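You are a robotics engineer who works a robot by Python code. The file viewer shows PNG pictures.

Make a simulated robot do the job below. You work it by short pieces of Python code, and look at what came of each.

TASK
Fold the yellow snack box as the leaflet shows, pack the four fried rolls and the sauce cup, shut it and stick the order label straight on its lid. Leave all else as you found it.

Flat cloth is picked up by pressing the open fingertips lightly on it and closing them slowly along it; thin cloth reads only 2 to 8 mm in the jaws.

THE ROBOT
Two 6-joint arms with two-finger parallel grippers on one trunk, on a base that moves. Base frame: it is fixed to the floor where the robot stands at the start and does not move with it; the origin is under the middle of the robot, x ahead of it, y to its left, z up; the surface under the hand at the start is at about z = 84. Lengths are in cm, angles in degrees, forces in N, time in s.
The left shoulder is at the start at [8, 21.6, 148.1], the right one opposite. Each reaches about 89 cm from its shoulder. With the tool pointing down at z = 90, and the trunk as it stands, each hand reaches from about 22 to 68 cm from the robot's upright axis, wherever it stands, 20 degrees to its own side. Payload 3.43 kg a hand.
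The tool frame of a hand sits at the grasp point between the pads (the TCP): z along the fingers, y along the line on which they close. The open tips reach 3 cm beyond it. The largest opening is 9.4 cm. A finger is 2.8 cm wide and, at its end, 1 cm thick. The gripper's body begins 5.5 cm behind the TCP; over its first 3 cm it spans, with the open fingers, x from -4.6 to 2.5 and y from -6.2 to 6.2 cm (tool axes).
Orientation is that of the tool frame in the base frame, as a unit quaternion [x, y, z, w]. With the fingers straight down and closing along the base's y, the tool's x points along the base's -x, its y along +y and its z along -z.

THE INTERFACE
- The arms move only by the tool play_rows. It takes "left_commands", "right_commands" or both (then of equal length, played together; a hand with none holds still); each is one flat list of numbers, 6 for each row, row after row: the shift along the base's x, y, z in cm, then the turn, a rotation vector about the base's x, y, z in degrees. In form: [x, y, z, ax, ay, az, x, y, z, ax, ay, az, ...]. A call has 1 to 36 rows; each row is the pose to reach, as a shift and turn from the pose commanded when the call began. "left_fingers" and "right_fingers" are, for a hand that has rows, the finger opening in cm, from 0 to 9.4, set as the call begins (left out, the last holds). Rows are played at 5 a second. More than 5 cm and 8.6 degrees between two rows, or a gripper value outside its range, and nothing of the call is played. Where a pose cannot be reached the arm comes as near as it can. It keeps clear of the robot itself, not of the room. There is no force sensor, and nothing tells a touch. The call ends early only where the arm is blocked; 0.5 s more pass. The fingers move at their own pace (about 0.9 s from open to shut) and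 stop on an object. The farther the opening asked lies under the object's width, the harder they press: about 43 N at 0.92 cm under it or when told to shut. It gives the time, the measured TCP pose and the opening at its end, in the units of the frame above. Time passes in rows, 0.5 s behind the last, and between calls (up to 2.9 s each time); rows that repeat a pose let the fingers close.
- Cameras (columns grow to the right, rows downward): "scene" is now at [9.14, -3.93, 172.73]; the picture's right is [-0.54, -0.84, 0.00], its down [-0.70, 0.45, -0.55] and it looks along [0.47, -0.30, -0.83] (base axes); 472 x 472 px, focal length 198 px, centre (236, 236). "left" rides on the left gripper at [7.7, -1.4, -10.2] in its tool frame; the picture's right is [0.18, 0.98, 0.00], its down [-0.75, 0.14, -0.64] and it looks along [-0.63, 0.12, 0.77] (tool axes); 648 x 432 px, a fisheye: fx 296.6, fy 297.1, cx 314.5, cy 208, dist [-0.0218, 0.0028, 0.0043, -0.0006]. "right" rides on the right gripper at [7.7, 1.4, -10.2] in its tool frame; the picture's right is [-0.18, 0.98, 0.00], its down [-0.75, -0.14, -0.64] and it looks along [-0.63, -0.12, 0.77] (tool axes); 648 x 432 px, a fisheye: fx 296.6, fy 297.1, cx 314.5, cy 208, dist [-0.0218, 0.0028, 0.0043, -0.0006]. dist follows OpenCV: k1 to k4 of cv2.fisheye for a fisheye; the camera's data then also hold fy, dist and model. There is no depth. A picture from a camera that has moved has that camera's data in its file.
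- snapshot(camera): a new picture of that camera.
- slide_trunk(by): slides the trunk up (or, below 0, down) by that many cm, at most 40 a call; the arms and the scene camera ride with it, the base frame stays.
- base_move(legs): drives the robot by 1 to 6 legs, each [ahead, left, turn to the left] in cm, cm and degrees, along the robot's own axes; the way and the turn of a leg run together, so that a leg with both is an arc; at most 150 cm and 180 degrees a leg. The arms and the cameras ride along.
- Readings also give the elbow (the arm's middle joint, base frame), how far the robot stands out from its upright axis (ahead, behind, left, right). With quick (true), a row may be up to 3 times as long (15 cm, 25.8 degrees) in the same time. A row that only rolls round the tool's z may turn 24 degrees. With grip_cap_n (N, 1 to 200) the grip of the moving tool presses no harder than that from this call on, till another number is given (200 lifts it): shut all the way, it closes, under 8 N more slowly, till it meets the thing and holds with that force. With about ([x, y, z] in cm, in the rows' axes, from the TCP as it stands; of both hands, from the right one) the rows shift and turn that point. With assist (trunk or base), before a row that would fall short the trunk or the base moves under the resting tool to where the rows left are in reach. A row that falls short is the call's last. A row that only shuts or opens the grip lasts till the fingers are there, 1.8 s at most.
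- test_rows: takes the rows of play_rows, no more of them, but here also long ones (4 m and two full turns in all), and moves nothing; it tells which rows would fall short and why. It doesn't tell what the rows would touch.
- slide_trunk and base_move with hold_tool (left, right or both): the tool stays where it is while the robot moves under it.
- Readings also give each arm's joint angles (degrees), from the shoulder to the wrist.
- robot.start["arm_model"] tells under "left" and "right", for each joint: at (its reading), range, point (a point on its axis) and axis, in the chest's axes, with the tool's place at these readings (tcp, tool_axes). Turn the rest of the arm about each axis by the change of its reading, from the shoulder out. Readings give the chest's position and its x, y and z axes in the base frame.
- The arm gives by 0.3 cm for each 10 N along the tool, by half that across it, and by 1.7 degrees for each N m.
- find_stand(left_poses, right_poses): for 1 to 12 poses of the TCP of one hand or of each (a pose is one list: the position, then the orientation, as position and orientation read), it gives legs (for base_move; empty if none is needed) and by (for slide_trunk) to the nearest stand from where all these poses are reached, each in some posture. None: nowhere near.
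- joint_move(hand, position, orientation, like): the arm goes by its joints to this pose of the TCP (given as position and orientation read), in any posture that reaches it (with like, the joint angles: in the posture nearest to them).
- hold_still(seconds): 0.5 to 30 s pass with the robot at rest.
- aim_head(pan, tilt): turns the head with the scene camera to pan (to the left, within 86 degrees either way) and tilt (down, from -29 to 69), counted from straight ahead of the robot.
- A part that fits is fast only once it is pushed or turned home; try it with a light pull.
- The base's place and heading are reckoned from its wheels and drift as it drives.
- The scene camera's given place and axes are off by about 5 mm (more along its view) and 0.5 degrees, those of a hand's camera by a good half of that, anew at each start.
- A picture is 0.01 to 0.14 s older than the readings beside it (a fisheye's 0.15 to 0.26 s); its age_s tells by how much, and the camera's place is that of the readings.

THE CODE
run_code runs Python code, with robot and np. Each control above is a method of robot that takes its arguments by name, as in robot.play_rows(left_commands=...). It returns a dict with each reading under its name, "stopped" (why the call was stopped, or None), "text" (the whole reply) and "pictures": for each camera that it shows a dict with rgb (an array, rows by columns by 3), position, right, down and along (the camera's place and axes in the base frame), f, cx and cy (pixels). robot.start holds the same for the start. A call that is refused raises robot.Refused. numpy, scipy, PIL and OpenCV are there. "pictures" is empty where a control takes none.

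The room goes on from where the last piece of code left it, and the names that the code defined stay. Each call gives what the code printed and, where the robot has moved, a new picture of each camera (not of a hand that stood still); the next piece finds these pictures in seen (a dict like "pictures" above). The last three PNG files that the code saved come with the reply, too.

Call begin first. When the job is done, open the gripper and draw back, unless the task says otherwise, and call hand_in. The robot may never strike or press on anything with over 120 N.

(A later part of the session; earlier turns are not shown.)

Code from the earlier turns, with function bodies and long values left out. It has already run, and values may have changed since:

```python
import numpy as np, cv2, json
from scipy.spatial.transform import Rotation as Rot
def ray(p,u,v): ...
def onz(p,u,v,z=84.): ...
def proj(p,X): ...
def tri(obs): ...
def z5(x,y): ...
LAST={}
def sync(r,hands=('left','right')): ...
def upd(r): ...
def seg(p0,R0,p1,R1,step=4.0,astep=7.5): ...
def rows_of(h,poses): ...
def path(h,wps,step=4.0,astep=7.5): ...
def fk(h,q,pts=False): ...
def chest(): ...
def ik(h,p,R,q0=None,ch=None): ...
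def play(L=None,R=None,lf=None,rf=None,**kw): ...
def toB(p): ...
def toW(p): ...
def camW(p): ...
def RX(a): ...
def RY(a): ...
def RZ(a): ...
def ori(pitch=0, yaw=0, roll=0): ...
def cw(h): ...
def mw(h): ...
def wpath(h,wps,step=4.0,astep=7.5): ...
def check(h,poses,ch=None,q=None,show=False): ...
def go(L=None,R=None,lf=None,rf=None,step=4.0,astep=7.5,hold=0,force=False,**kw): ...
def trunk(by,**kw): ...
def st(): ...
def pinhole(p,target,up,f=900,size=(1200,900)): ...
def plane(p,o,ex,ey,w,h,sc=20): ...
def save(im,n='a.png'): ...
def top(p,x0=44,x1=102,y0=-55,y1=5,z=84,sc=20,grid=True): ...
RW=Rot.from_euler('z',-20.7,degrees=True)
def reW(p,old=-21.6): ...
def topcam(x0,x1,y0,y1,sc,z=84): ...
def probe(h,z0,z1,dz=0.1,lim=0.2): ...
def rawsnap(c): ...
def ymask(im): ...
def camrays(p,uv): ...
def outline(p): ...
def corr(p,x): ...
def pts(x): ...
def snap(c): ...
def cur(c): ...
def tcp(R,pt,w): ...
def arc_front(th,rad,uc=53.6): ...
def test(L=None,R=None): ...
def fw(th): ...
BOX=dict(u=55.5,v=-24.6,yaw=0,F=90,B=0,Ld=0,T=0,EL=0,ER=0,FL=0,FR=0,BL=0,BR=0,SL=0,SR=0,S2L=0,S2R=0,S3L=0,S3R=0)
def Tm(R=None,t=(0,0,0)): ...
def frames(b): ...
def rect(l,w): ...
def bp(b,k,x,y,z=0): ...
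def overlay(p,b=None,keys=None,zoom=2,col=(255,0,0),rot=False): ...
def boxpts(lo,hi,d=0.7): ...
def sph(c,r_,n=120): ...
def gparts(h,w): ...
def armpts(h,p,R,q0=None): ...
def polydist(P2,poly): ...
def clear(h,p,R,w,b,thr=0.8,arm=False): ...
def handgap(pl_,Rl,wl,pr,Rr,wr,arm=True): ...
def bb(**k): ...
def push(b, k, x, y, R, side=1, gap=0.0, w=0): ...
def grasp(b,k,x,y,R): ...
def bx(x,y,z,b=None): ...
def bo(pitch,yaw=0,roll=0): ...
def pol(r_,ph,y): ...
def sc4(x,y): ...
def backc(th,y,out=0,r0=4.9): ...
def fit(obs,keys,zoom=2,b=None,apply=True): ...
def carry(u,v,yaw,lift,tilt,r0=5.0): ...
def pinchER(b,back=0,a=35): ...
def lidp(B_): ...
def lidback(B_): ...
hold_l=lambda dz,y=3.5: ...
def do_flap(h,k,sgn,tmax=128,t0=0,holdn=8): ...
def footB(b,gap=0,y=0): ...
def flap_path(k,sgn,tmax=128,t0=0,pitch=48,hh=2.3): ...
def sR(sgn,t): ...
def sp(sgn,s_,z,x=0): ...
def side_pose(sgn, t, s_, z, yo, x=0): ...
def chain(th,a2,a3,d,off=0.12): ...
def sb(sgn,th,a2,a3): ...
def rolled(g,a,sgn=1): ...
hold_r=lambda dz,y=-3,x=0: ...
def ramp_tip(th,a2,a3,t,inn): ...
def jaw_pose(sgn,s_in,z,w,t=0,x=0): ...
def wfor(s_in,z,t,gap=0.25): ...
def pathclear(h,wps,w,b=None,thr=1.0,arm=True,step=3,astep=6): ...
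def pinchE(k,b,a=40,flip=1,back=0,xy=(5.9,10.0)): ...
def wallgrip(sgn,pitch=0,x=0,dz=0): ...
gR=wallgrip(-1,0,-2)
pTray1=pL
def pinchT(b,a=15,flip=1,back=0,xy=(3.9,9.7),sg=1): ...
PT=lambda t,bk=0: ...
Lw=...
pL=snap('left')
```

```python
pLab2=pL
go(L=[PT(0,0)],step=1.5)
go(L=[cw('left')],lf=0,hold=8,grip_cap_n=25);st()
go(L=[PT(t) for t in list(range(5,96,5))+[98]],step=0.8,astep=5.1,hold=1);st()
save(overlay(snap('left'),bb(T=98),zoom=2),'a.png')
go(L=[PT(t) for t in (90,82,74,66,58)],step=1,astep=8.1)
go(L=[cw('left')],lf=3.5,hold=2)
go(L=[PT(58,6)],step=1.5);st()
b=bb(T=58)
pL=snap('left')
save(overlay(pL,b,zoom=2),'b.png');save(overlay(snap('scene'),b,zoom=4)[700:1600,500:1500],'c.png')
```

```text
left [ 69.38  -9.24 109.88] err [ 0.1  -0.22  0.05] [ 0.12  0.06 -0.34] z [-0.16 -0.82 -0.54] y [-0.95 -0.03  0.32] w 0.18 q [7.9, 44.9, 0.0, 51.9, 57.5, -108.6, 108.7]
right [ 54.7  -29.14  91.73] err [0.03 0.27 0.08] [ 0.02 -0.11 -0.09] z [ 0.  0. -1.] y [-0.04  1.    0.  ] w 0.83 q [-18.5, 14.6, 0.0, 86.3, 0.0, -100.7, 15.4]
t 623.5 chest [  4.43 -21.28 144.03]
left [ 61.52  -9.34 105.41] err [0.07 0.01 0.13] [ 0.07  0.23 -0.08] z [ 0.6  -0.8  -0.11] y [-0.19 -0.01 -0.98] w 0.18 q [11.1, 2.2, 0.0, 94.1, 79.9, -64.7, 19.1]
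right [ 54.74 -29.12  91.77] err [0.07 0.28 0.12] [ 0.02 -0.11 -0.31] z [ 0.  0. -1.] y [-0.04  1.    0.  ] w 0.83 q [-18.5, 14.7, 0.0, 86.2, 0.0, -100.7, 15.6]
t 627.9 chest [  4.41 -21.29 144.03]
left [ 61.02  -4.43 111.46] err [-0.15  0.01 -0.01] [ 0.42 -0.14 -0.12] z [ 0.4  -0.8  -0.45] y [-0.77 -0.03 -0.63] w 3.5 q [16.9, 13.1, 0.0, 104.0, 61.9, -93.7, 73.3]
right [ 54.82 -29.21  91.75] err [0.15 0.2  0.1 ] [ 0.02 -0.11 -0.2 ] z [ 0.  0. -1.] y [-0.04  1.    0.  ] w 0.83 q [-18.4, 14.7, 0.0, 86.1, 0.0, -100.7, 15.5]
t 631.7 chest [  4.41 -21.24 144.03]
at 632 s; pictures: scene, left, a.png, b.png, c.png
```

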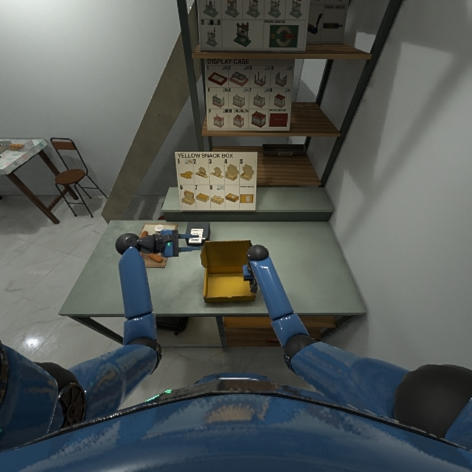

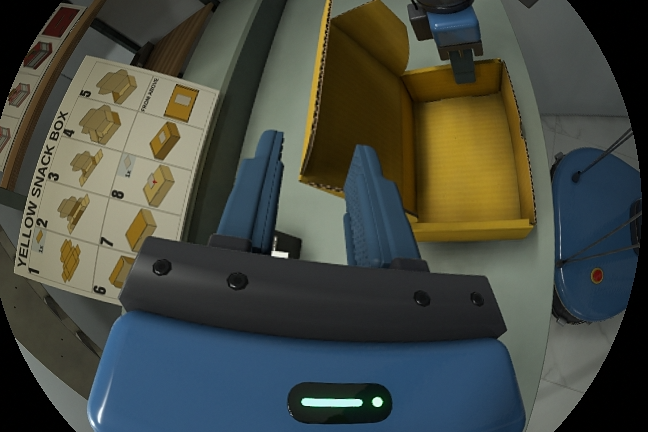

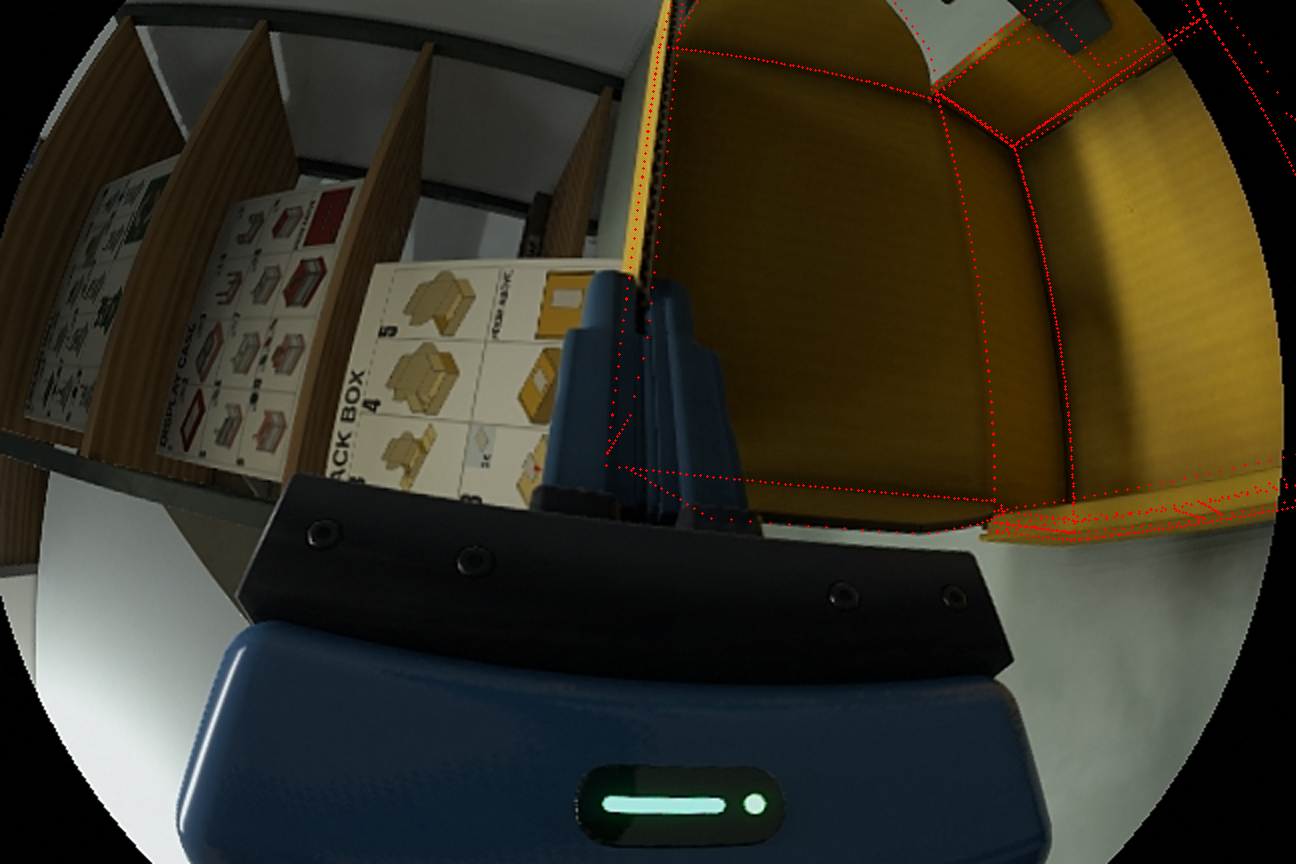

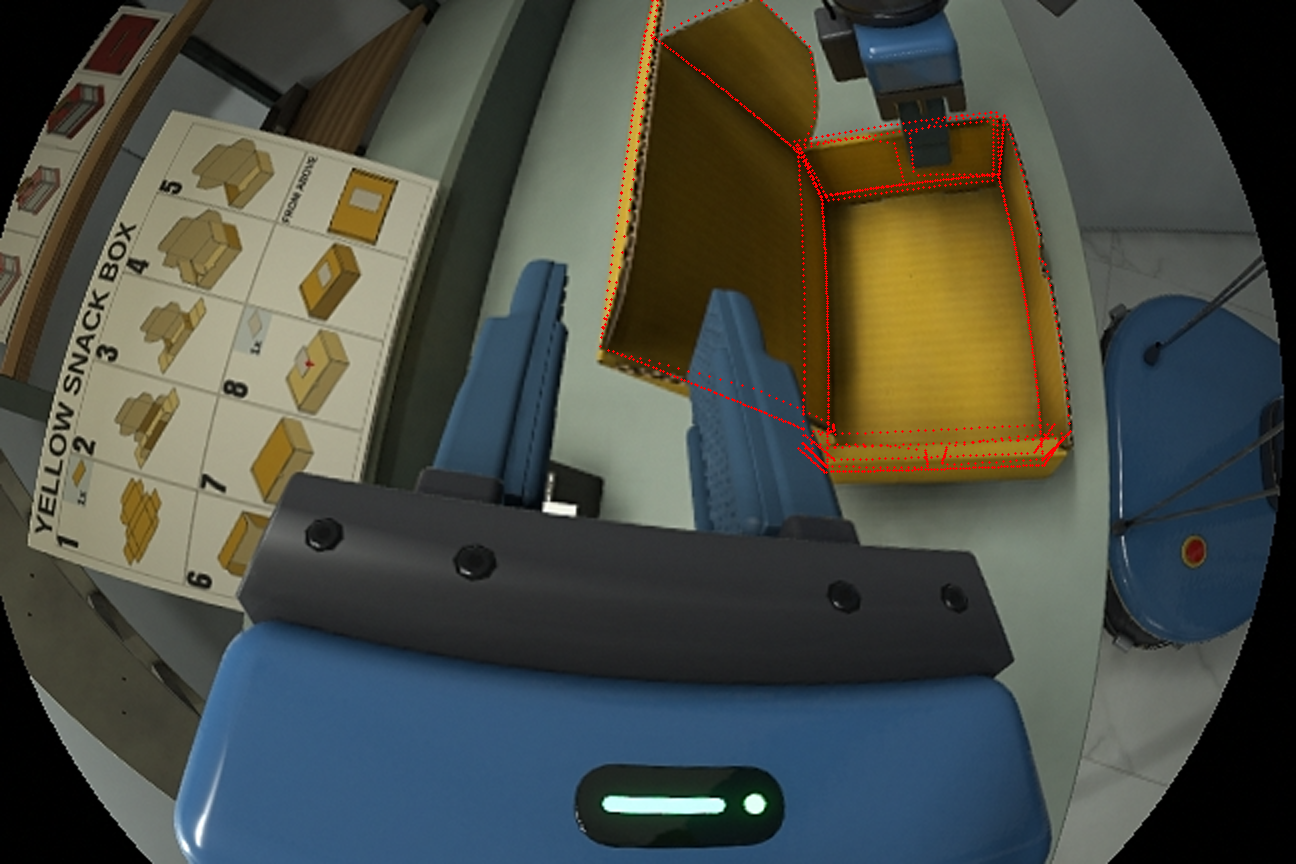

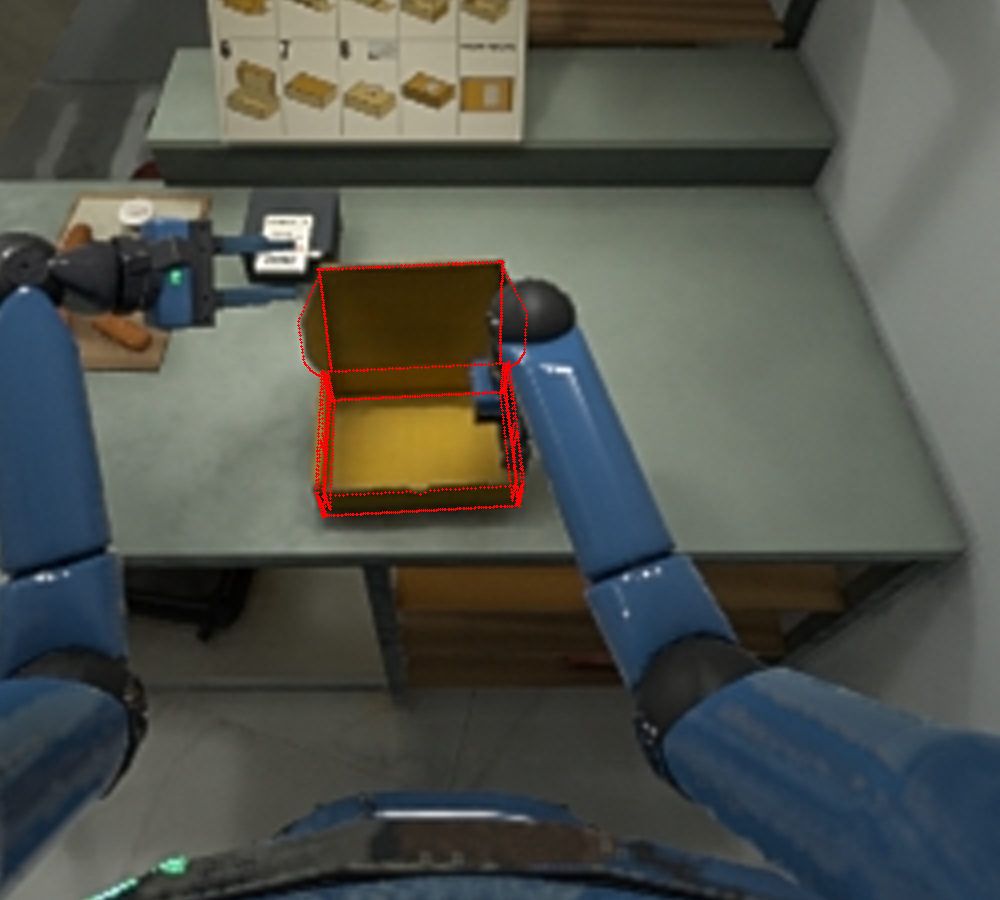

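```python
BOX['T']=58
go(R=[cw('right')],rf=3,hold=2)
Rw=[(gR[0]+[0,0,6],gR[1]),(np.array([52.,-42,99]),ori(10,0))]
print(pathclear('right',Rw,3,thr=2))
R1=ori(35,10)
R0=cw('left')[1]
Lw=[(np.array([60.,6,112]),Rot.from_rotvec(0.3*(R1*R0.inv()).as_rotvec())*R0),(np.array([66.,20,107]),R1)]
print(pathclear('left',Lw,3,thr=3))
go(L=Lw,R=Rw,lf=7,step=3,astep=8);st()
pT2=snap('left');pS=snap('scene')
save(cv2.resize(pT2['rgb'],None,fx=2,fy=2,interpolation=cv2.INTER_CUBIC),'a.png')
print(LAST['text'][-1500:])
```

```text
{'f+:FR': 1.6, 'f+:SR': 1.6, 'f+:S2R': 0.9, 'f+:S3R': 0.9, 'f-:FR': 1.2, 'f-:SR': 1.2, 'f-:S2R': 1.2, 'f-:S3R': 1.9, 'body:ER': 1.4}
{}
left [ 65.85  19.81 107.07] err [-0.15 -0.19  0.07] [ 0.17  0.22 -0.3 ] z [ 0.56  0.1  -0.82] y [-0.17  0.99  0.  ] w 7.02 q [23.6, 19.9, 0.0, 100.3, 7.4, -86.0, -11.6]
right [ 51.96 -41.76  99.29] err [-0.04  0.24  0.29] [-0.02 -0.03 -0.12] z [ 0.17 -0.   -0.98] y [ 0.  1. -0.] w 2.94 q [-2.4, 4.0, 0.0, 113.3, -0.2, -107.2, 1.7]
t 636.0 chest [  4.42 -21.27 144.03]
taken
at 636 s; pictures: scene, right, left, a.png
```

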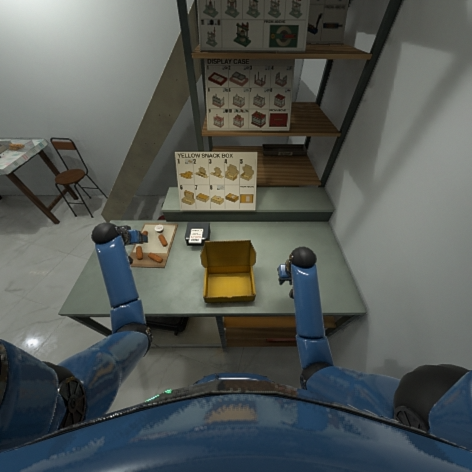

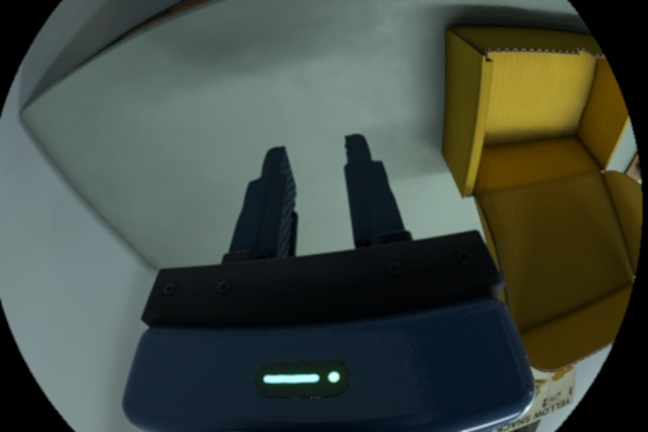

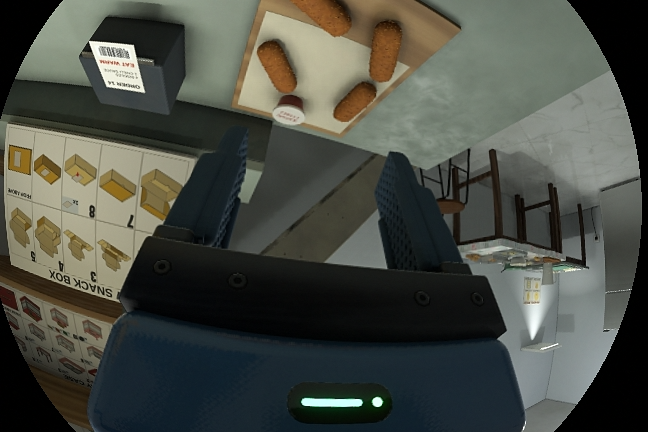

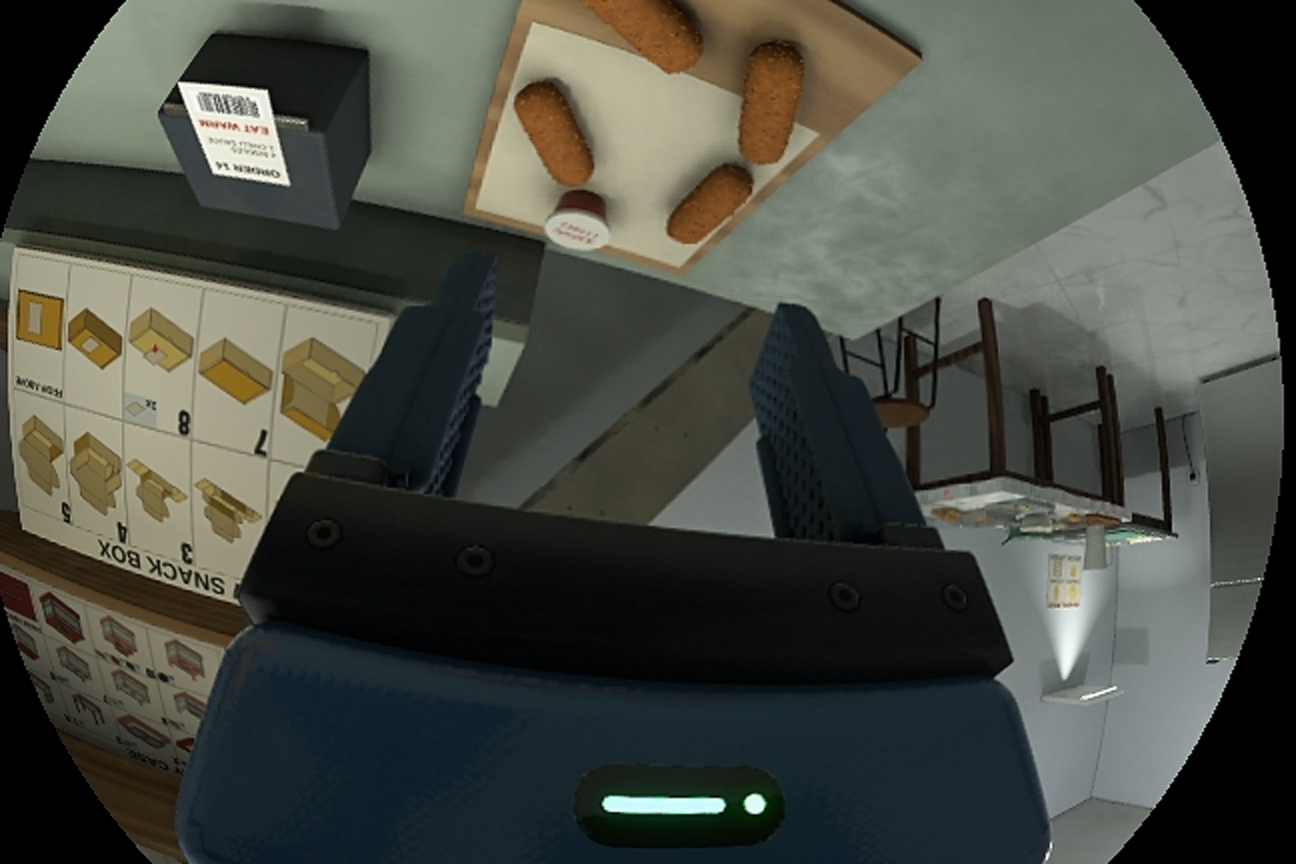

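```python
go(L=[(np.array([72.,23,101]),ori(18,10))],step=3);st()
pT3=snap('left')
a=top(pT2,64,100,10,42,z=86.7,sc=22);b_=top(pT3,64,100,10,42,z=86.7,sc=22);c=top(pTray1,64,100,10,42,z=86.7,sc=22)
save(np.hstack([a,b_]),'a.png');save(c,'b.png')
r=robot.hold_still(seconds=0.5);print(r['text'][-900:])
```

```text
left [ 71.81  22.91 101.21] err [-0.19 -0.09  0.21] [0.01 0.22 0.02] z [ 0.3   0.05 -0.95] y [-0.17  0.98  0.  ] w 7.02 q [22.9, 38.0, 0.0, 64.2, 3.7, -84.8, -12.0]
right [ 52.01 -41.75  99.28] err [0.01 0.25 0.28] [ 0.1  -0.13  0.01] z [ 0.18  0.   -0.98] y [-0.  1.  0.] w 2.94 q [-2.4, 4.0, 0.0, 113.3, -0.2, -107.2, 1.7]
t 637.0 chest [  4.47 -21.26 144.03]
time: 637.5
left_position: [75.15, -4.0, 101.11]
left_orientation: [0.092, 0.983, -0.014, 0.156]
left_grip_width: 7.02
left_joint angles: [22.8, 37.6, 0.0, 64.6, 3.6, -84.6, -12.0]
left_elbow: [37.02, -3.85, 117.56]
right_position: [33.88, -57.44, 99.27]
right_orientation: [0.18, 0.98, -0.014, 0.087]
right_grip_width: 2.94
right_joint angles: [-2.4, 4.0, 0.0, 113.3, -0.2, -107.2, 1.7]
right_elbow: [2.26, -46.62, 107.78]
trunk travel left (down, up): [-77.2, 6.8]
robot x, y, heading: [-3.34, -21.17, -21.5]
stands out: [69.7, 38.1, 50.1, 37.9]
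chest position: [-3.33, -21.47, 144.03]
chest axes: [[0.931, -0.365, -0.0006], [0.365, 0.931, -0.0001], [0.0006, -0.0001, 1.0]]
head pan, tilt: [-0.1, 50.0]
at 637 s; pictures: scene, left, a.png, b.png
```

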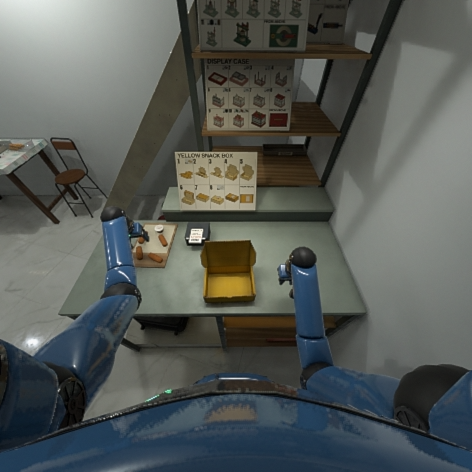

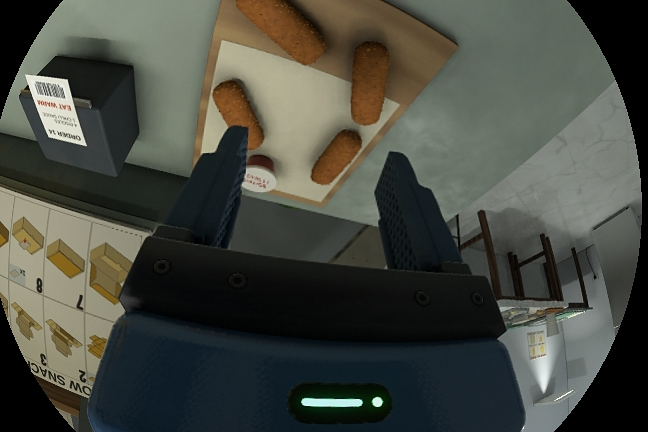

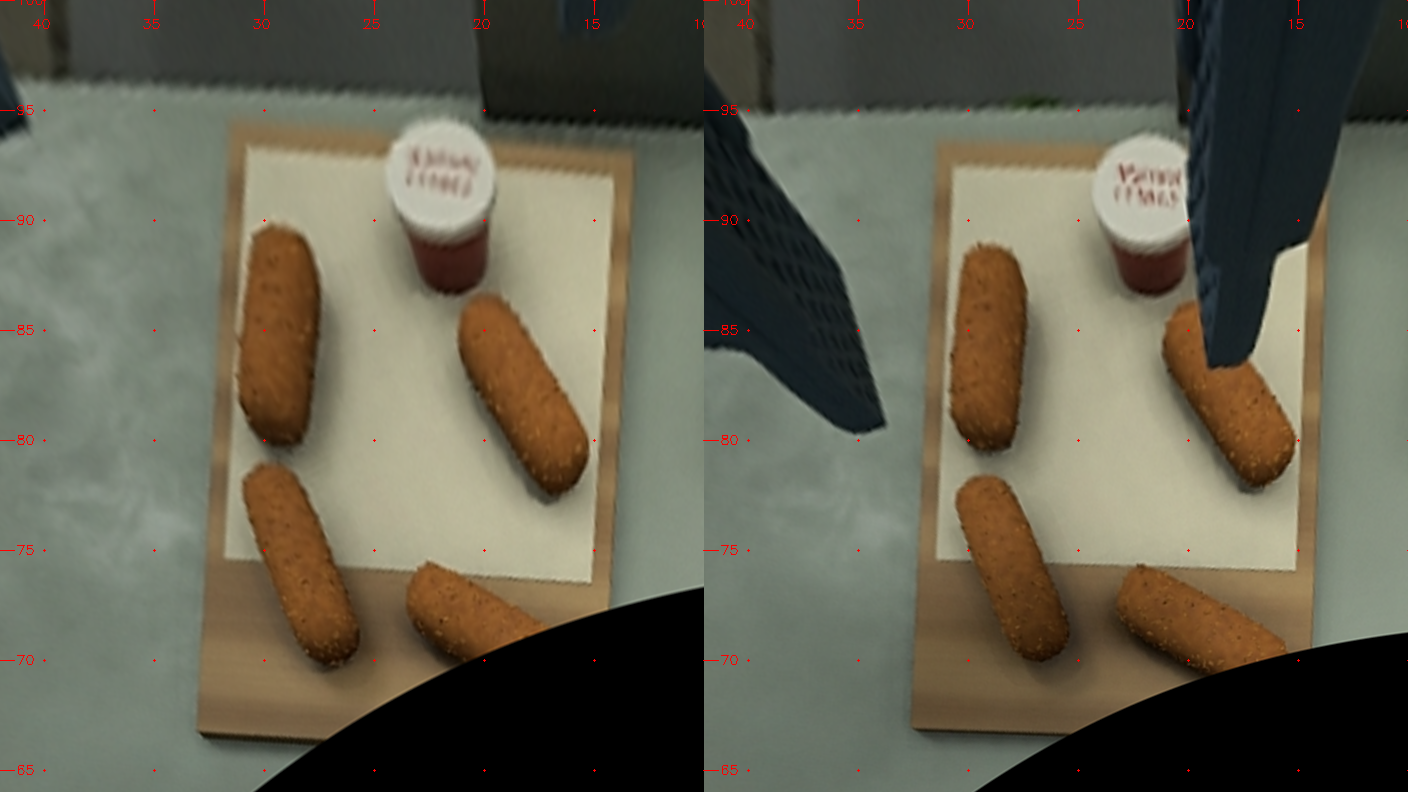

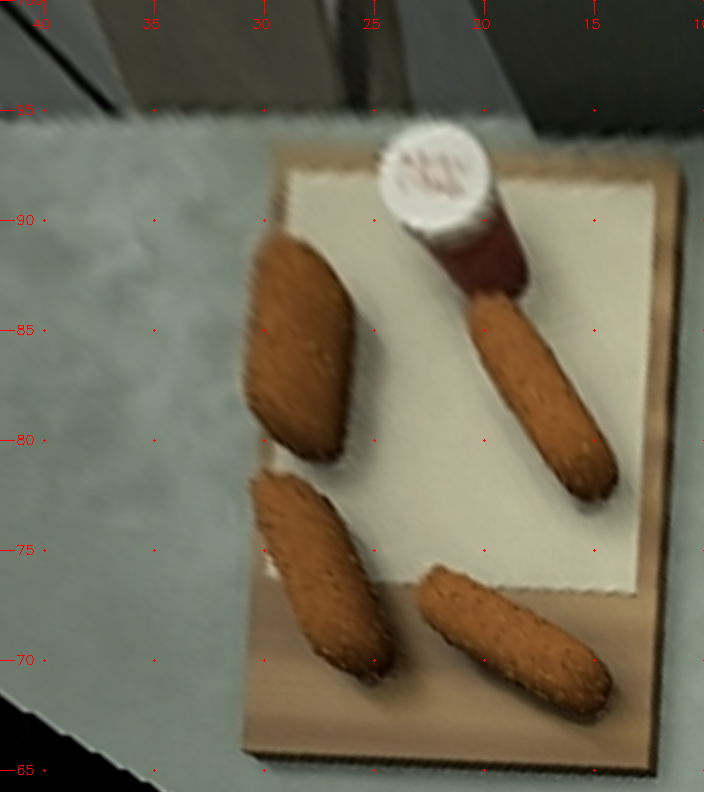

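```python
def tri_top(obs,z=86.7,x1=100,y1=42,sc=22):
    A=np.zeros((3,3));B=np.zeros(3);rays=[]
    for p,c,r in obs:
        P=np.array([x1-r/sc,y1-c/sc,z]);d=P-p['position'];d/=np.linalg.norm(d);M=np.eye(3)-np.outer(d,d);A+=M;B+=M@p['position'];rays.append((M,p['position']))
    X=np.linalg.solve(A,B);return X.round(2),[round(float(np.linalg.norm(M@(X-o))),2) for M,o in rays]
print([p['position'].round(1) for p in (pT2,pT3,pTray1)])
print('r2',tri_top([(pT2,301,565),(pT3,308,568),(pTray1,321,577)]))
print('r3',tri_top([(pT2,523,394),(pT3,525,394),(pTray1,543,397)]))
print('r4',tri_top([(pT2,279,334),(pT3,284,347),(pTray1,299,346)]))
print('r1 end',tri_top([(pT2,428,563),(pT3,438,565),(pTray1,438,566)]))
print('lid',tri_top([(pT2,441,173),(pT3,444,186),(pTray1,436,177)]))
print('tray NL',tri_top([(pT2,198,732),(pT3,208,728),(pTray1,243,750)]))
print('paper NR',tri_top([(pT2,591,582),(pT3,592,570),(pTray1,636,593)]))
print('paper FL',tri_top([(pT2,246,147),(pT3,249,166),(pTray1,288,170)]))
print('base of cup',tri_top([(pT2,452,262),(pT3,448,268),(pTray1,493,272)]))
a=top(pTray1,64,100,10,42,z=86.2,sc=22);b_=top(pT3,64,100,10,42,z=86.2,sc=22)
save(np.hstack([a,b_]),'a.png')
```

```text
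[array([ 54.2,  16.6, 110.8]), array([ 61.8,  20. , 108.4]), array([ 47. ,  -5.2, 112.2])]
r2 (array([74.66, 28.42, 86.01]), [0.25, 0.16, 0.11])
r3 (array([83.09, 18.14, 85.79]), [0.15, 0.14, 0.09])
r4 (array([85.39, 29.52, 85.93]), [0.27, 0.26, 0.08])
r1 end (array([74.43, 22.31, 86.58]), [0.26, 0.21, 0.06])
lid (array([91.28, 21.81, 87.07]), [0.15, 0.15, 0.03])
tray NL (array([67.5 , 33.96, 84.71]), [0.36, 0.25, 0.12])
paper NR (array([75.36, 14.77, 84.44]), [0.23, 0.18, 0.05])
paper FL (array([96.06, 31.84, 84.58]), [0.37, 0.35, 0.07])
base of cup (array([91.06, 21.82, 84.38]), [0.17, 0.3, 0.16])
at 637 s; pictures: a.png
```

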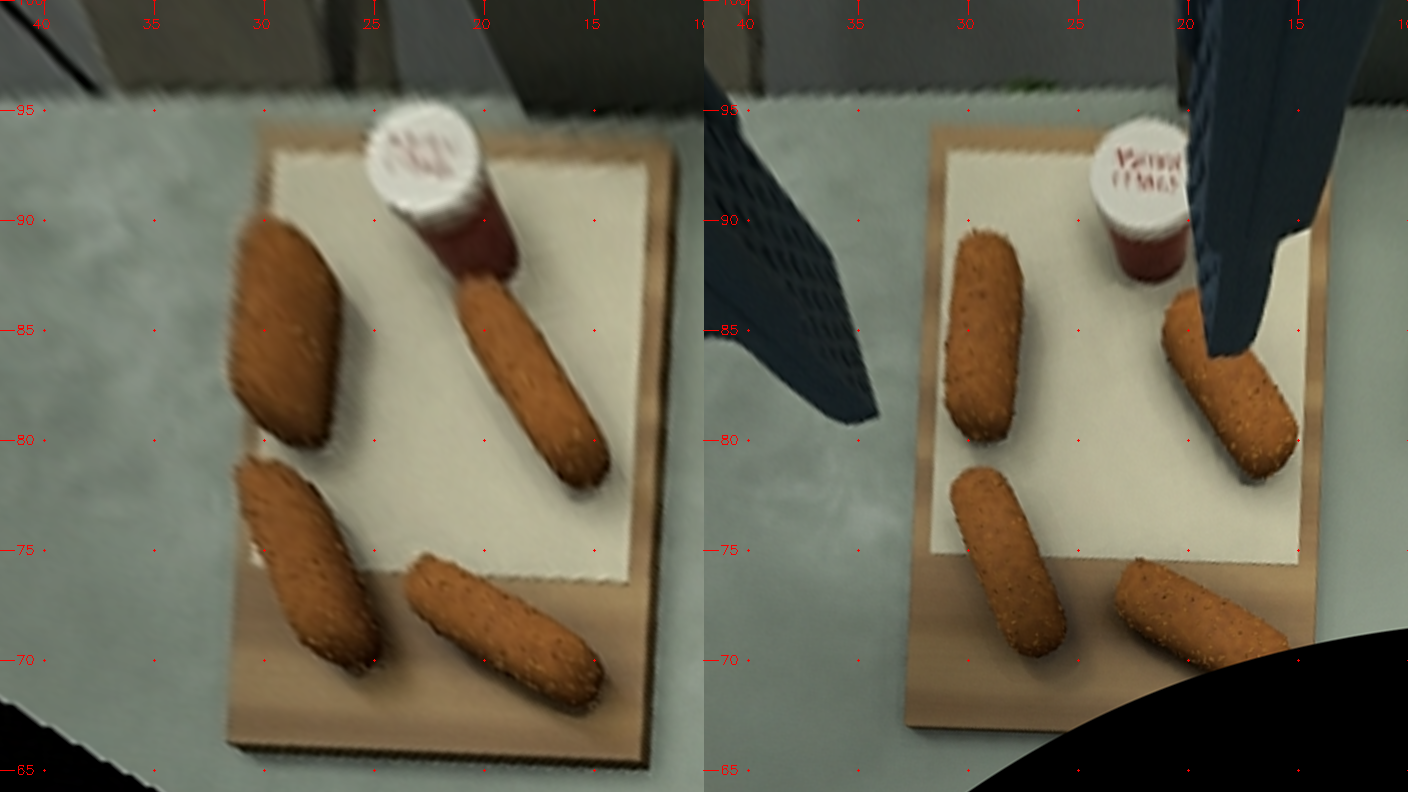

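```python
c0,C0=chest()
IT={'r1':(71.6,19.3,58),'r2':(74.6,28.4,20),'r3':(82.8,18.1,29),'r4':(85.2,29.4,-4),'cup':(91.2,21.8,15)}
for dz in (0,-10,-18,-25):
    ch=(c0+[0,0,dz],C0);row=[]
    for k,(u,v,yw) in IT.items():
        ok=None
        for pt in range(0,70,5):
            R_=ori(pt,yw);p_=tcp(R_,[0,0,2.2],np.array([u,v,86.]))
            q,e=ik('left',toB(p_),RW*R_,[20,45,0,50,0,-80,0],ch)
            if e<0.05 and q[3]>12: ok=(pt,q.round().astype(int).tolist());break
        row.append((k,ok))
    print(dz,row)
```

```text
0 [('r1', (15, [15, 46, 0, 26, -12, -61, 49])), ('r2', (35, [26, 41, 0, 29, 6, -35, -9])), ('r3', None), ('r4', None), ('cup', None)]
-10 [('r1', (0, [19, 51, 0, 37, 0, -87, 40])), ('r2', (15, [26, 52, 0, 32, 1, -69, -5])), ('r3', (30, [12, 52, 0, 29, -11, -52, 22])), ('r4', None), ('cup', None)]
-18 [('r1', (0, [19, 50, 0, 53, 0, -102, 40])), ('r2', (5, [25, 66, 0, 19, 0, -80, -5])), ('r3', (20, [13, 59, 0, 31, -6, -71, 17])), ('r4', (45, [29, 64, 0, 12, 35, -41, -52])), ('cup', (55, [16, 60, 0, 15, 1, -20, -1]))]
-25 [('r1', (0, [19, 53, 0, 59, 0, -112, 40])), ('r2', (5, [25, 64, 0, 37, 0, -96, -5])), ('r3', (15, [14, 66, 0, 30, -4, -82, 16])), ('r4', (35, [28, 68, 0, 21, 20, -59, -37])), ('cup', (45, [16, 61, 0, 31, 0, -47, -1]))]
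at 637 s; pictures: none, as the robot has not moved
```

```python
for z in (10,20,30): print(z,[np.round(onz(pL,(a+.5)/2-.5,(b+.5)/2-.5,z),1) for a,b in [(1104,350),(1106,450),(1110,600),(1180,296),(1200,642)]])
def chest_at(du,dv,dyaw,dz):
    return (c0+RW.apply([du,dv,dz]),RZ(dyaw).as_matrix()@C0)
for du,dv,dy in [(0,18,0),(4,18,0),(0,18,-15),(3,20,-15),(0,22,-25)]:
  for dz in (-14,-22):
    ch=chest_at(du,dv,dy,dz);row=[]
    for k,(u,v,yw) in IT.items():
        ok=None
        for pt in range(0,70,5):
            R_=ori(pt,yw if k!='cup' else 0);p_=tcp(R_,[0,0,2.2],np.array([u,v,86.]))
            q,e=ik('left',toB(p_),RW*R_,[20,45,0,50,0,-80,0],ch)
            if e<0.05 and q[3]>15: ok=pt;break
        row.append((k,ok))
    pl=[]
    for x,y,zz in [(3.8,-4.4,0),(-4,4.4,0),(-4,4.4,12)]:
        R_=RY(-18)*bo(0,-90);q,e=ik('left',toB(bx(x,y,3.6+zz)),RW*R_,[-20,20,0,90,0,-90,-60],ch);pl.append((q.round().astype(int).tolist(),round(e,1)))
    print(du,dv,dy,dz,row,pl[1:])
```

```text
10 [array([ 23.1, -45.1,  10. ]), array([ 24.5, -25.8,  10. ]), array([22.9,  0.9, 10. ]), array([  3.1, -56.5,  10. ]), array([ 2.6,  8.9, 10. ])]
20 [array([ 25.9, -41.1,  20. ]), array([ 27.1, -23.6,  20. ]), array([25.8,  0.8, 20. ]), array([  7.7, -51.5,  20. ]), array([ 7.2,  8. , 20. ])]
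30 [array([ 28.7, -37.1,  30. ]), array([ 29.8, -21.3,  30. ]), array([28.6,  0.6, 30. ]), array([ 12.2, -46.5,  30. ]), array([11.9,  7.1, 30. ])]
0 18 0 -14 [('r1', 0), ('r2', 0), ('r3', 20), ('r4', 25), ('cup', 50)] [([-44, 20, 0, 94, -13, -101, -47], np.float64(0.0)), ([-44, 27, 0, 105, -15, -115, -51], np.float64(1.5))]
0 18 0 -22 [('r1', 0), ('r2', 0), ('r3', 10), ('r4', 20), ('cup', 35)] [([-44, 26, 0, 102, -14, -114, -50], np.float64(0.0)), ([-45, 30, 0, 111, -18, -115, -54], np.float64(5.3))]
4 18 0 -14 [('r1', 0), ('r2', 0), ('r3', 5), ('r4', 15), ('cup', 30)] [([-48, 16, 0, 100, -14, -104, -44], np.float64(0.0)), ([-48, 22, 0, 112, -16, -115, -49], np.float64(2.6))]
4 18 0 -22 [('r1', 15), ('r2', 0), ('r3', 0), ('r4', 10), ('cup', 25)] [([-48, 21, 0, 108, -15, -115, -47], np.float64(0.6)), ([-49, 25, 0, 118, -20, -115, -52], np.float64(6.4))]
0 18 -15 -14 [('r1', 0), ('r2', 0), ('r3', 0), ('r4', 15), ('cup', 25)] [([-31, 12, 0, 107, -14, -106, -46], np.float64(0.0)), ([-32, 17, 0, 119, -16, -115, -50], np.float64(3.2))]
0 18 -15 -22 [('r1', 20), ('r2', 5), ('r3', 0), ('r4', 5), ('cup', 20)] [([-32, 16, 0, 115, -15, -115, -49], np.float64(1.2)), ([-33, 20, 0, 125, -20, -115, -54], np.float64(7.0))]
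3 20 -15 -14 [('r1', 0), ('r2', 0), ('r3', 0), ('r4', 5), ('cup', 15)] [([-36, 11, 0, 107, -15, -107, -41], np.float64(0.0)), ([-37, 16, 0, 120, -18, -115, -46], np.float64(3.6))]
3 20 -15 -22 [('r1', 25), ('r2', 10), ('r3', 0), ('r4', 0), ('cup', 10)] [([-37, 15, 0, 116, -17, -115, -45], np.float64(1.6)), ([-38, 19, 0, 127, -22, -115, -50], np.float64(7.4))]
0 22 -25 -14 [('r1', 0), ('r2', 0), ('r3', 0), ('r4', 5), ('cup', 15)] [([-26, 11, 0, 108, -15, -107, -42], np.float64(0.0)), ([-26, 15, 0, 121, -18, -115, -47], np.float64(3.7))]
0 22 -25 -22 [('r1', 25), ('r2', 10), ('r3', 0), ('r4', 0), ('cup', 10)] [([-26, 14, 0, 117, -16, -115, -45], np.float64(1.7)), ([-28, 18, 0, 128, -22, -115, -51], np.float64(7.5))]
at 637 s; pictures: none, as the robot has not moved
```

```python
for du,dv,dy in [(8,16,0),(9,20,0),(6,18,-12),(8,18,-15),(6,22,-22)]:
  for dz in (-4,-10):
    ch=chest_at(du,dv,dy,dz);row=[]
    for k,(u,v,yw) in IT.items():
        ok=None
        for pt in range(0,70,5):
            R_=ori(pt,yw if k!='cup' else 0);p_=tcp(R_,[0,0,2.2],np.array([u,v,86.]))
            q,e=ik('left',toB(p_),RW*R_,[20,45,0,50,0,-80,0],ch)
            if e<0.05 and q[3]>15: ok=pt;break
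        row.append((k,ok))
    pl=[]
    for x,y,zz in [(-4,4.4,0),(-4,4.4,9),(-4,16,9)]:
        R_=RY(-18)*bo(0,-90);q,e=ik('left',toB(bx(x,y,3.6+zz)),RW*R_,[-20,20,0,90,0,-90,-60],ch);pl.append((q.round().astype(int).tolist(),round(e,1)))
    print(du,dv,dy,dz,row,pl[1:])
```

```text
8 16 0 -4 [('r1', 0), ('r2', 0), ('r3', 5), ('r4', 15), ('cup', 35)] [([-50, 10, 0, 108, -14, -105, -42], np.float64(0.0)), ([-37, -3, 0, 123, -11, -105, -54], np.float64(0.0))]
8 16 0 -10 [('r1', 0), ('r2', 0), ('r3', 0), ('r4', 10), ('cup', 25)] [([-50, 14, 0, 114, -15, -115, -45], np.float64(0.1)), ([-37, 1, 0, 130, -12, -115, -56], np.float64(0.4))]
9 20 0 -4 [('r1', 0), ('r2', 0), ('r3', 5), ('r4', 10), ('cup', 30)] [([-55, 14, 0, 102, -15, -105, -38], np.float64(0.0)), ([-44, 0, 0, 120, -13, -106, -48], np.float64(0.0))]
9 20 0 -10 [('r1', 0), ('r2', 0), ('r3', 0), ('r4', 5), ('cup', 20)] [([-55, 17, 0, 109, -16, -115, -41], np.float64(0.0)), ([-44, 4, 0, 127, -14, -115, -51], np.float64(0.6))]
6 18 -12 -4 [('r1', 0), ('r2', 0), ('r3', 0), ('r4', 10), ('cup', 25)] [([-41, 7, 0, 111, -15, -107, -40], np.float64(0.0)), ([-28, -6, 0, 126, -12, -106, -52], np.float64(0.0))]
6 18 -12 -10 [('r1', 0), ('r2', 0), ('r3', 0), ('r4', 5), ('cup', 15)] [([-41, 11, 0, 117, -16, -115, -43], np.float64(0.5)), ([-28, -2, 0, 133, -13, -115, -54], np.float64(0.6))]
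8 18 -15 -4 [('r1', 0), ('r2', 0), ('r3', 0), ('r4', 5), ('cup', 15)] [([-41, 4, 0, 115, -16, -108, -37], np.float64(0.0)), ([-28, -10, 0, 130, -13, -106, -49], np.float64(0.0))]
8 18 -15 -10 [('r1', 0), ('r2', 0), ('r3', 0), ('r4', 0), ('cup', 10)] [([-41, 7, 0, 122, -17, -115, -40], np.float64(1.1)), ([-28, -7, 0, 138, -14, -115, -52], np.float64(0.8))]
6 22 -22 -4 [('r1', 0), ('r2', 0), ('r3', 0), ('r4', 0), ('cup', 15)] [([-36, 7, 0, 112, -16, -108, -35], np.float64(0.0)), ([-24, -8, 0, 128, -14, -107, -46], np.float64(0.0))]
6 22 -22 -10 [('r1', 0), ('r2', 0), ('r3', 0), ('r4', 0), ('cup', 5)] [([-36, 10, 0, 119, -17, -115, -38], np.float64(1.0)), ([-24, -5, 0, 135, -15, -115, -49], np.float64(1.0))]
at 637 s; pictures: none, as the robot has not moved
```

```python
go(R=[(np.array([56.,-43,97]),ori(15,-10))],step=3)
d_=RZ(21.5).apply(RW.apply([9,20,0]));print(d_)
r=robot.base_move(legs=[[float(d_[0]),float(d_[1]),0]],hold_tool='both');upd(r);sync(r);print(r['stopped'],r['robot x, y, heading'])
trunk(-6,hold_tool='both');st()
pT4=snap('left');pS=snap('scene');pR=snap('right')
save(top(pT4,64,100,10,42,z=86.0,sc=22),'a.png');save(overlay(pR,zoom=2),'b.png');save(overlay(pS,zoom=4)[700:1700,500:1600],'c.png')
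```

```text
[ 8.72 20.12  0.  ]
None [12.41, -5.36, -21.4]
None [12.41, -5.53, 138.11]
left [ 71.79  23.42 101.25] err [0. 0. 0.] [0. 0. 0.] z [ 0.31  0.06 -0.95] y [-0.17  0.98  0.  ] w 7.02 q [2.6, 19.8, 0.0, 105.8, -2.8, -107.7, 6.8]
right [ 56.38 -42.35  97.08] err [0. 0. 0.] [0. 0. 0.] z [ 0.26 -0.04 -0.96] y [0.17 0.99 0.  ] w 2.94 q [32.0, 4.9, 0.0, 118.8, 6.4, -109.6, -20.0]
t 645.2 chest [ 13.56  -0.79 138.11]
at 645 s; pictures: scene, right, left, a.png, b.png, c.png
```

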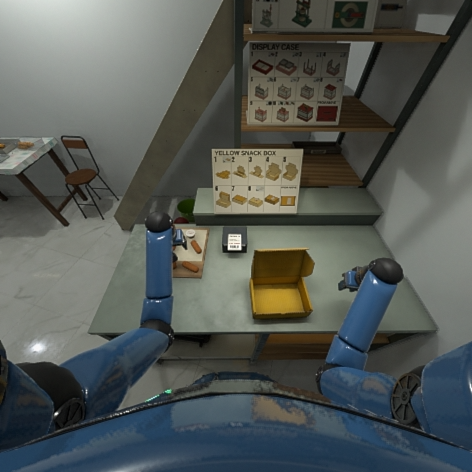

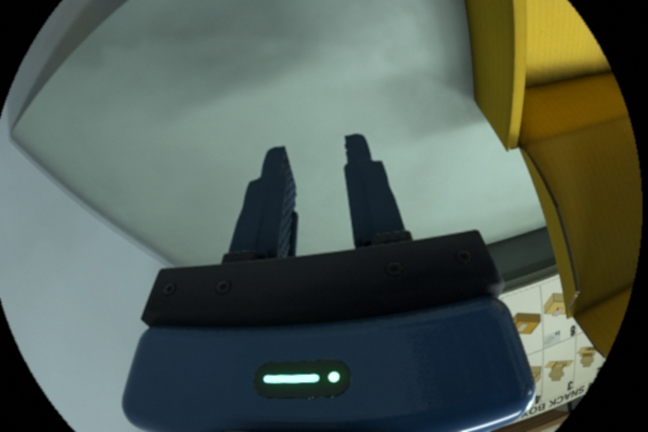

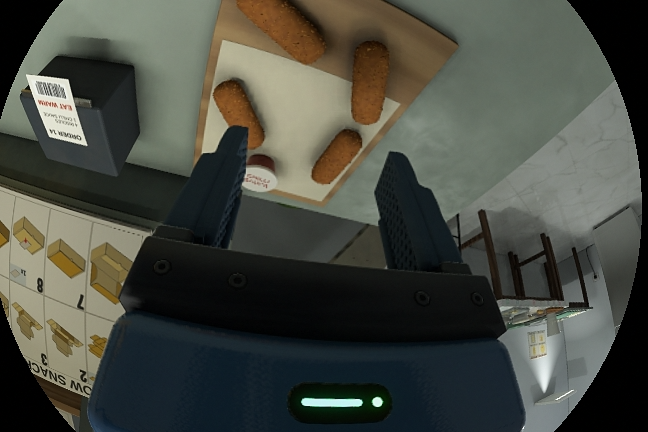

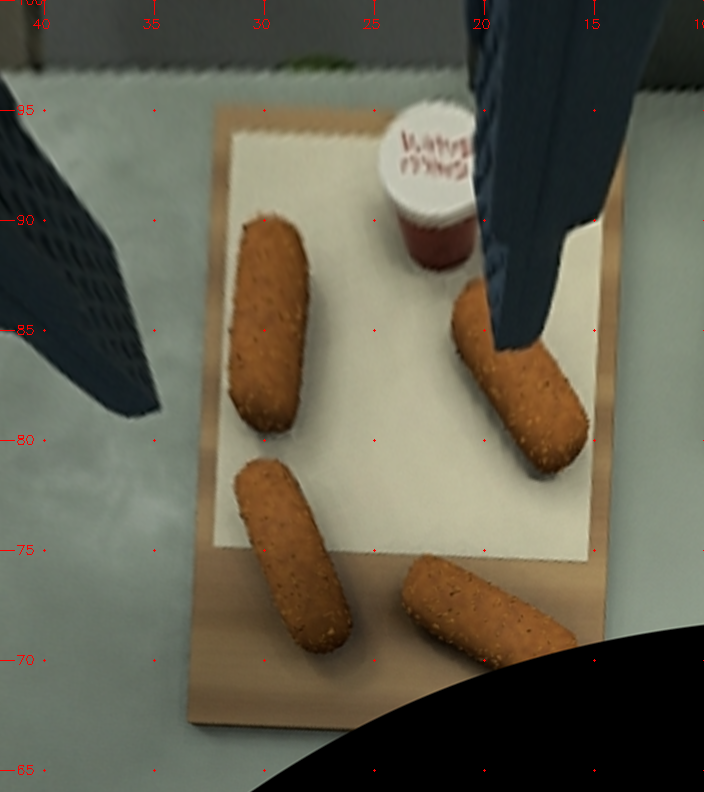

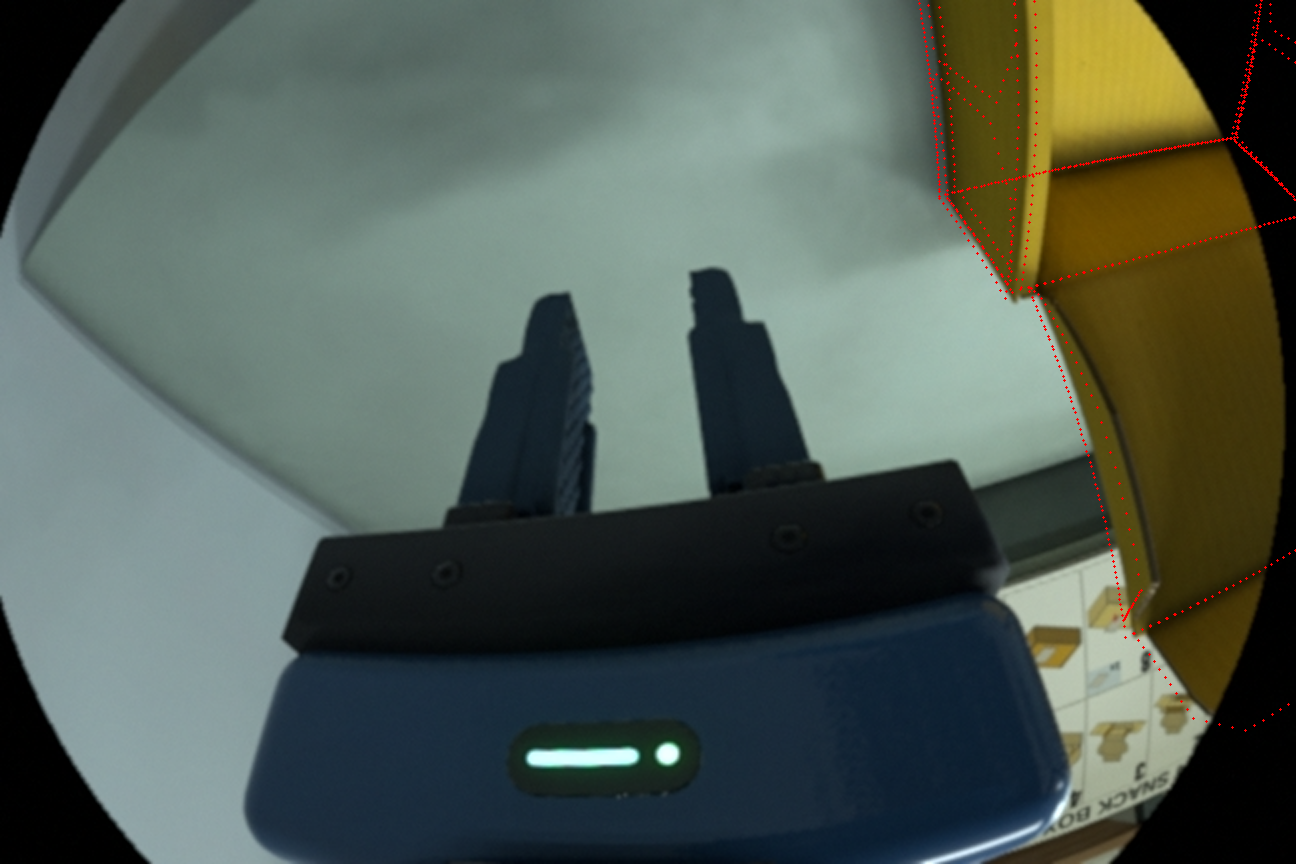

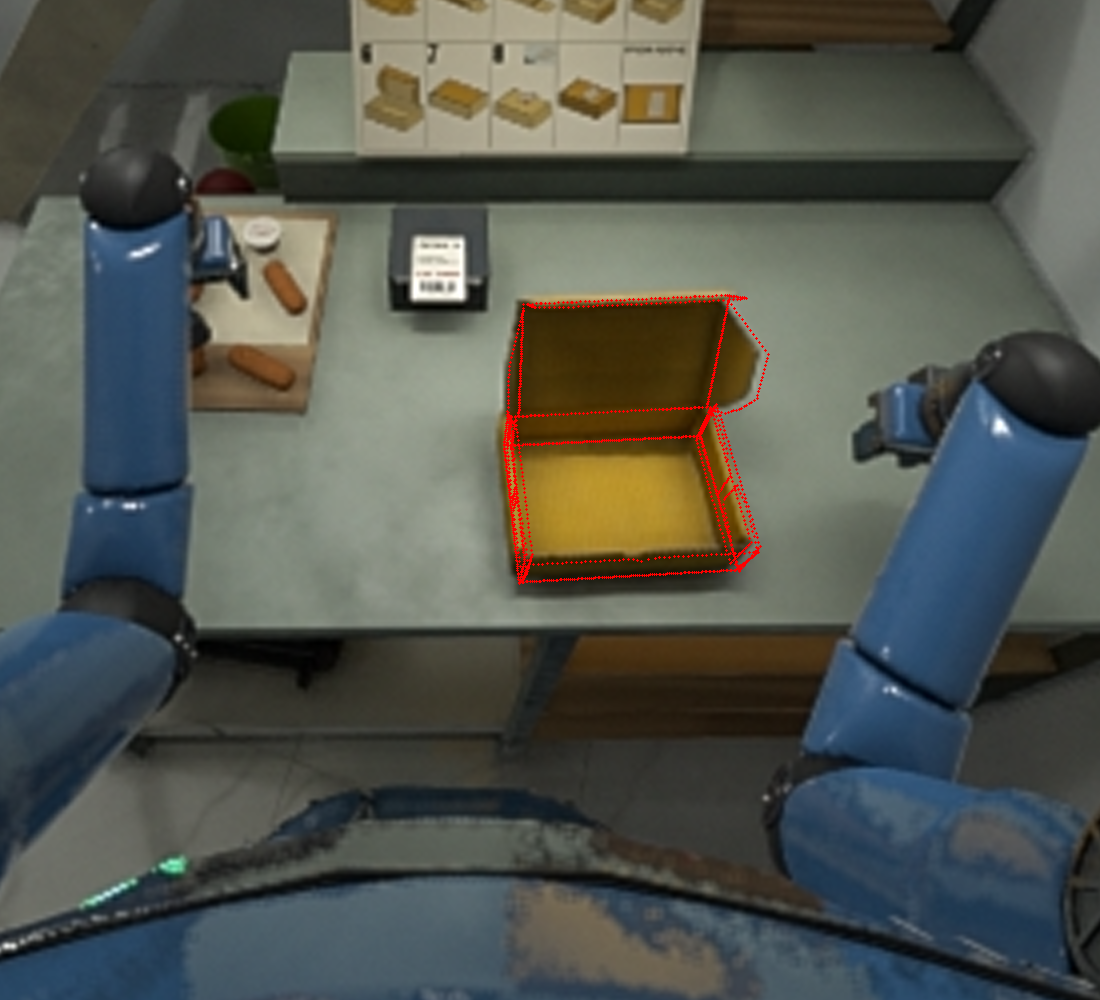

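```python
BOX['v']+=0.45
def findroll(p,u,v,z=86.03,r=8,sc=30):
    im=top(p,u-r,u+r,v-r,v+r,z=z,sc=sc,grid=False);f=cv2.GaussianBlur(im.astype(np.float32),(0,0),2)
    m=((f[...,0]>1.5*f[...,1])&(f[...,1]>1.45*f[...,2])&(f[...,0]>30)).astype(np.uint8)
    m=cv2.morphologyEx(m,cv2.MORPH_OPEN,np.ones((9,9),np.uint8));m=cv2.morphologyEx(m,cv2.MORPH_CLOSE,np.ones((7,7),np.uint8))
    n,lab,stt,cen=cv2.connectedComponentsWithStats(m)
    c=[i for i in range(1,n) if stt[i,4]>8*sc*sc]
    if not c: return None,im
    i=min(c,key=lambda i:np.linalg.norm(cen[i]-r*sc))
    yy,xx=np.nonzero(lab==i);P=np.c_[u+r-(yy+.5)/sc,v+r-(xx+.5)/sc];mu=P.mean(0)
    w_,V=np.linalg.eigh(np.cov((P-mu).T));a=V[:,1]*np.sign(V[0,1]);n_=np.array([-a[1],a[0]])
    s=(P-mu)@a;t=(P-mu)@n_;mu=mu+a*(s.max()+s.min())/2
    cs,_=cv2.findContours((lab==i).astype(np.uint8),cv2.RETR_EXTERNAL,cv2.CHAIN_APPROX_NONE);im=im.copy();cv2.drawContours(im,cs,-1,(0,255,0),1)
    return (round(mu[0],2),round(mu[1],2),round(np.degrees(np.arctan2(a[1],a[0])),1),round(np.ptp(s),2),round(np.ptp(t),2)),im
IT={'r1':(71.6,19.7,58),'r2':(74.7,28.7,19),'r3':(82.9,18.4,29),'r4':(85.3,29.8,-3),'cup':(91.2,22.2,0)}
def gp(k,pitch=0,up=0,dep=0.75):
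    u,v,yw=IT[k][:3];R_=ori(pitch,yw);return (tcp(R_,[0,0,3-dep],np.array([u,v,86.03]))+[0,0,up],R_)
for k in ('r2','r4'): print(k,findroll(pT4,*IT[k][:2])[0])
go(L=[gp('r1',0,6.5)],lf=6,step=2.5);st()
p=snap('left');o,im=findroll(p,*IT['r1'][:2]);print(o);save(im,'a.png')
```

```text
r2 (np.float64(74.66), np.float64(28.65), np.float64(22.2), np.float64(9.21), np.float64(2.96))
r4 (np.float64(85.15), np.float64(29.74), np.float64(-2.6), np.float64(9.43), np.float64(3.24))
left [71.65 19.44 94.85] err [ 0.05 -0.26  0.07] [-0.09 -0.07  0.04] z [ 0. -0. -1.] y [-0.85  0.53 -0.  ] w 5.96 q [-0.7, 25.6, 0.0, 86.3, 0.0, -111.8, 59.3]
right [ 56.38 -42.35  97.04] err [ 0.    0.   -0.04] [0. 0. 0.] z [ 0.26 -0.04 -0.96] y [0.17 0.99 0.  ] w 2.94 q [32.0, 4.9, 0.0, 118.8, 6.4, -109.6, -20.1]
t 647.6 chest [ 13.58  -0.79 138.11]
(np.float64(71.6), np.float64(19.83), np.float64(60.7), np.float64(8.74), np.float64(3.01))
at 648 s; pictures: scene, left, a.png
```

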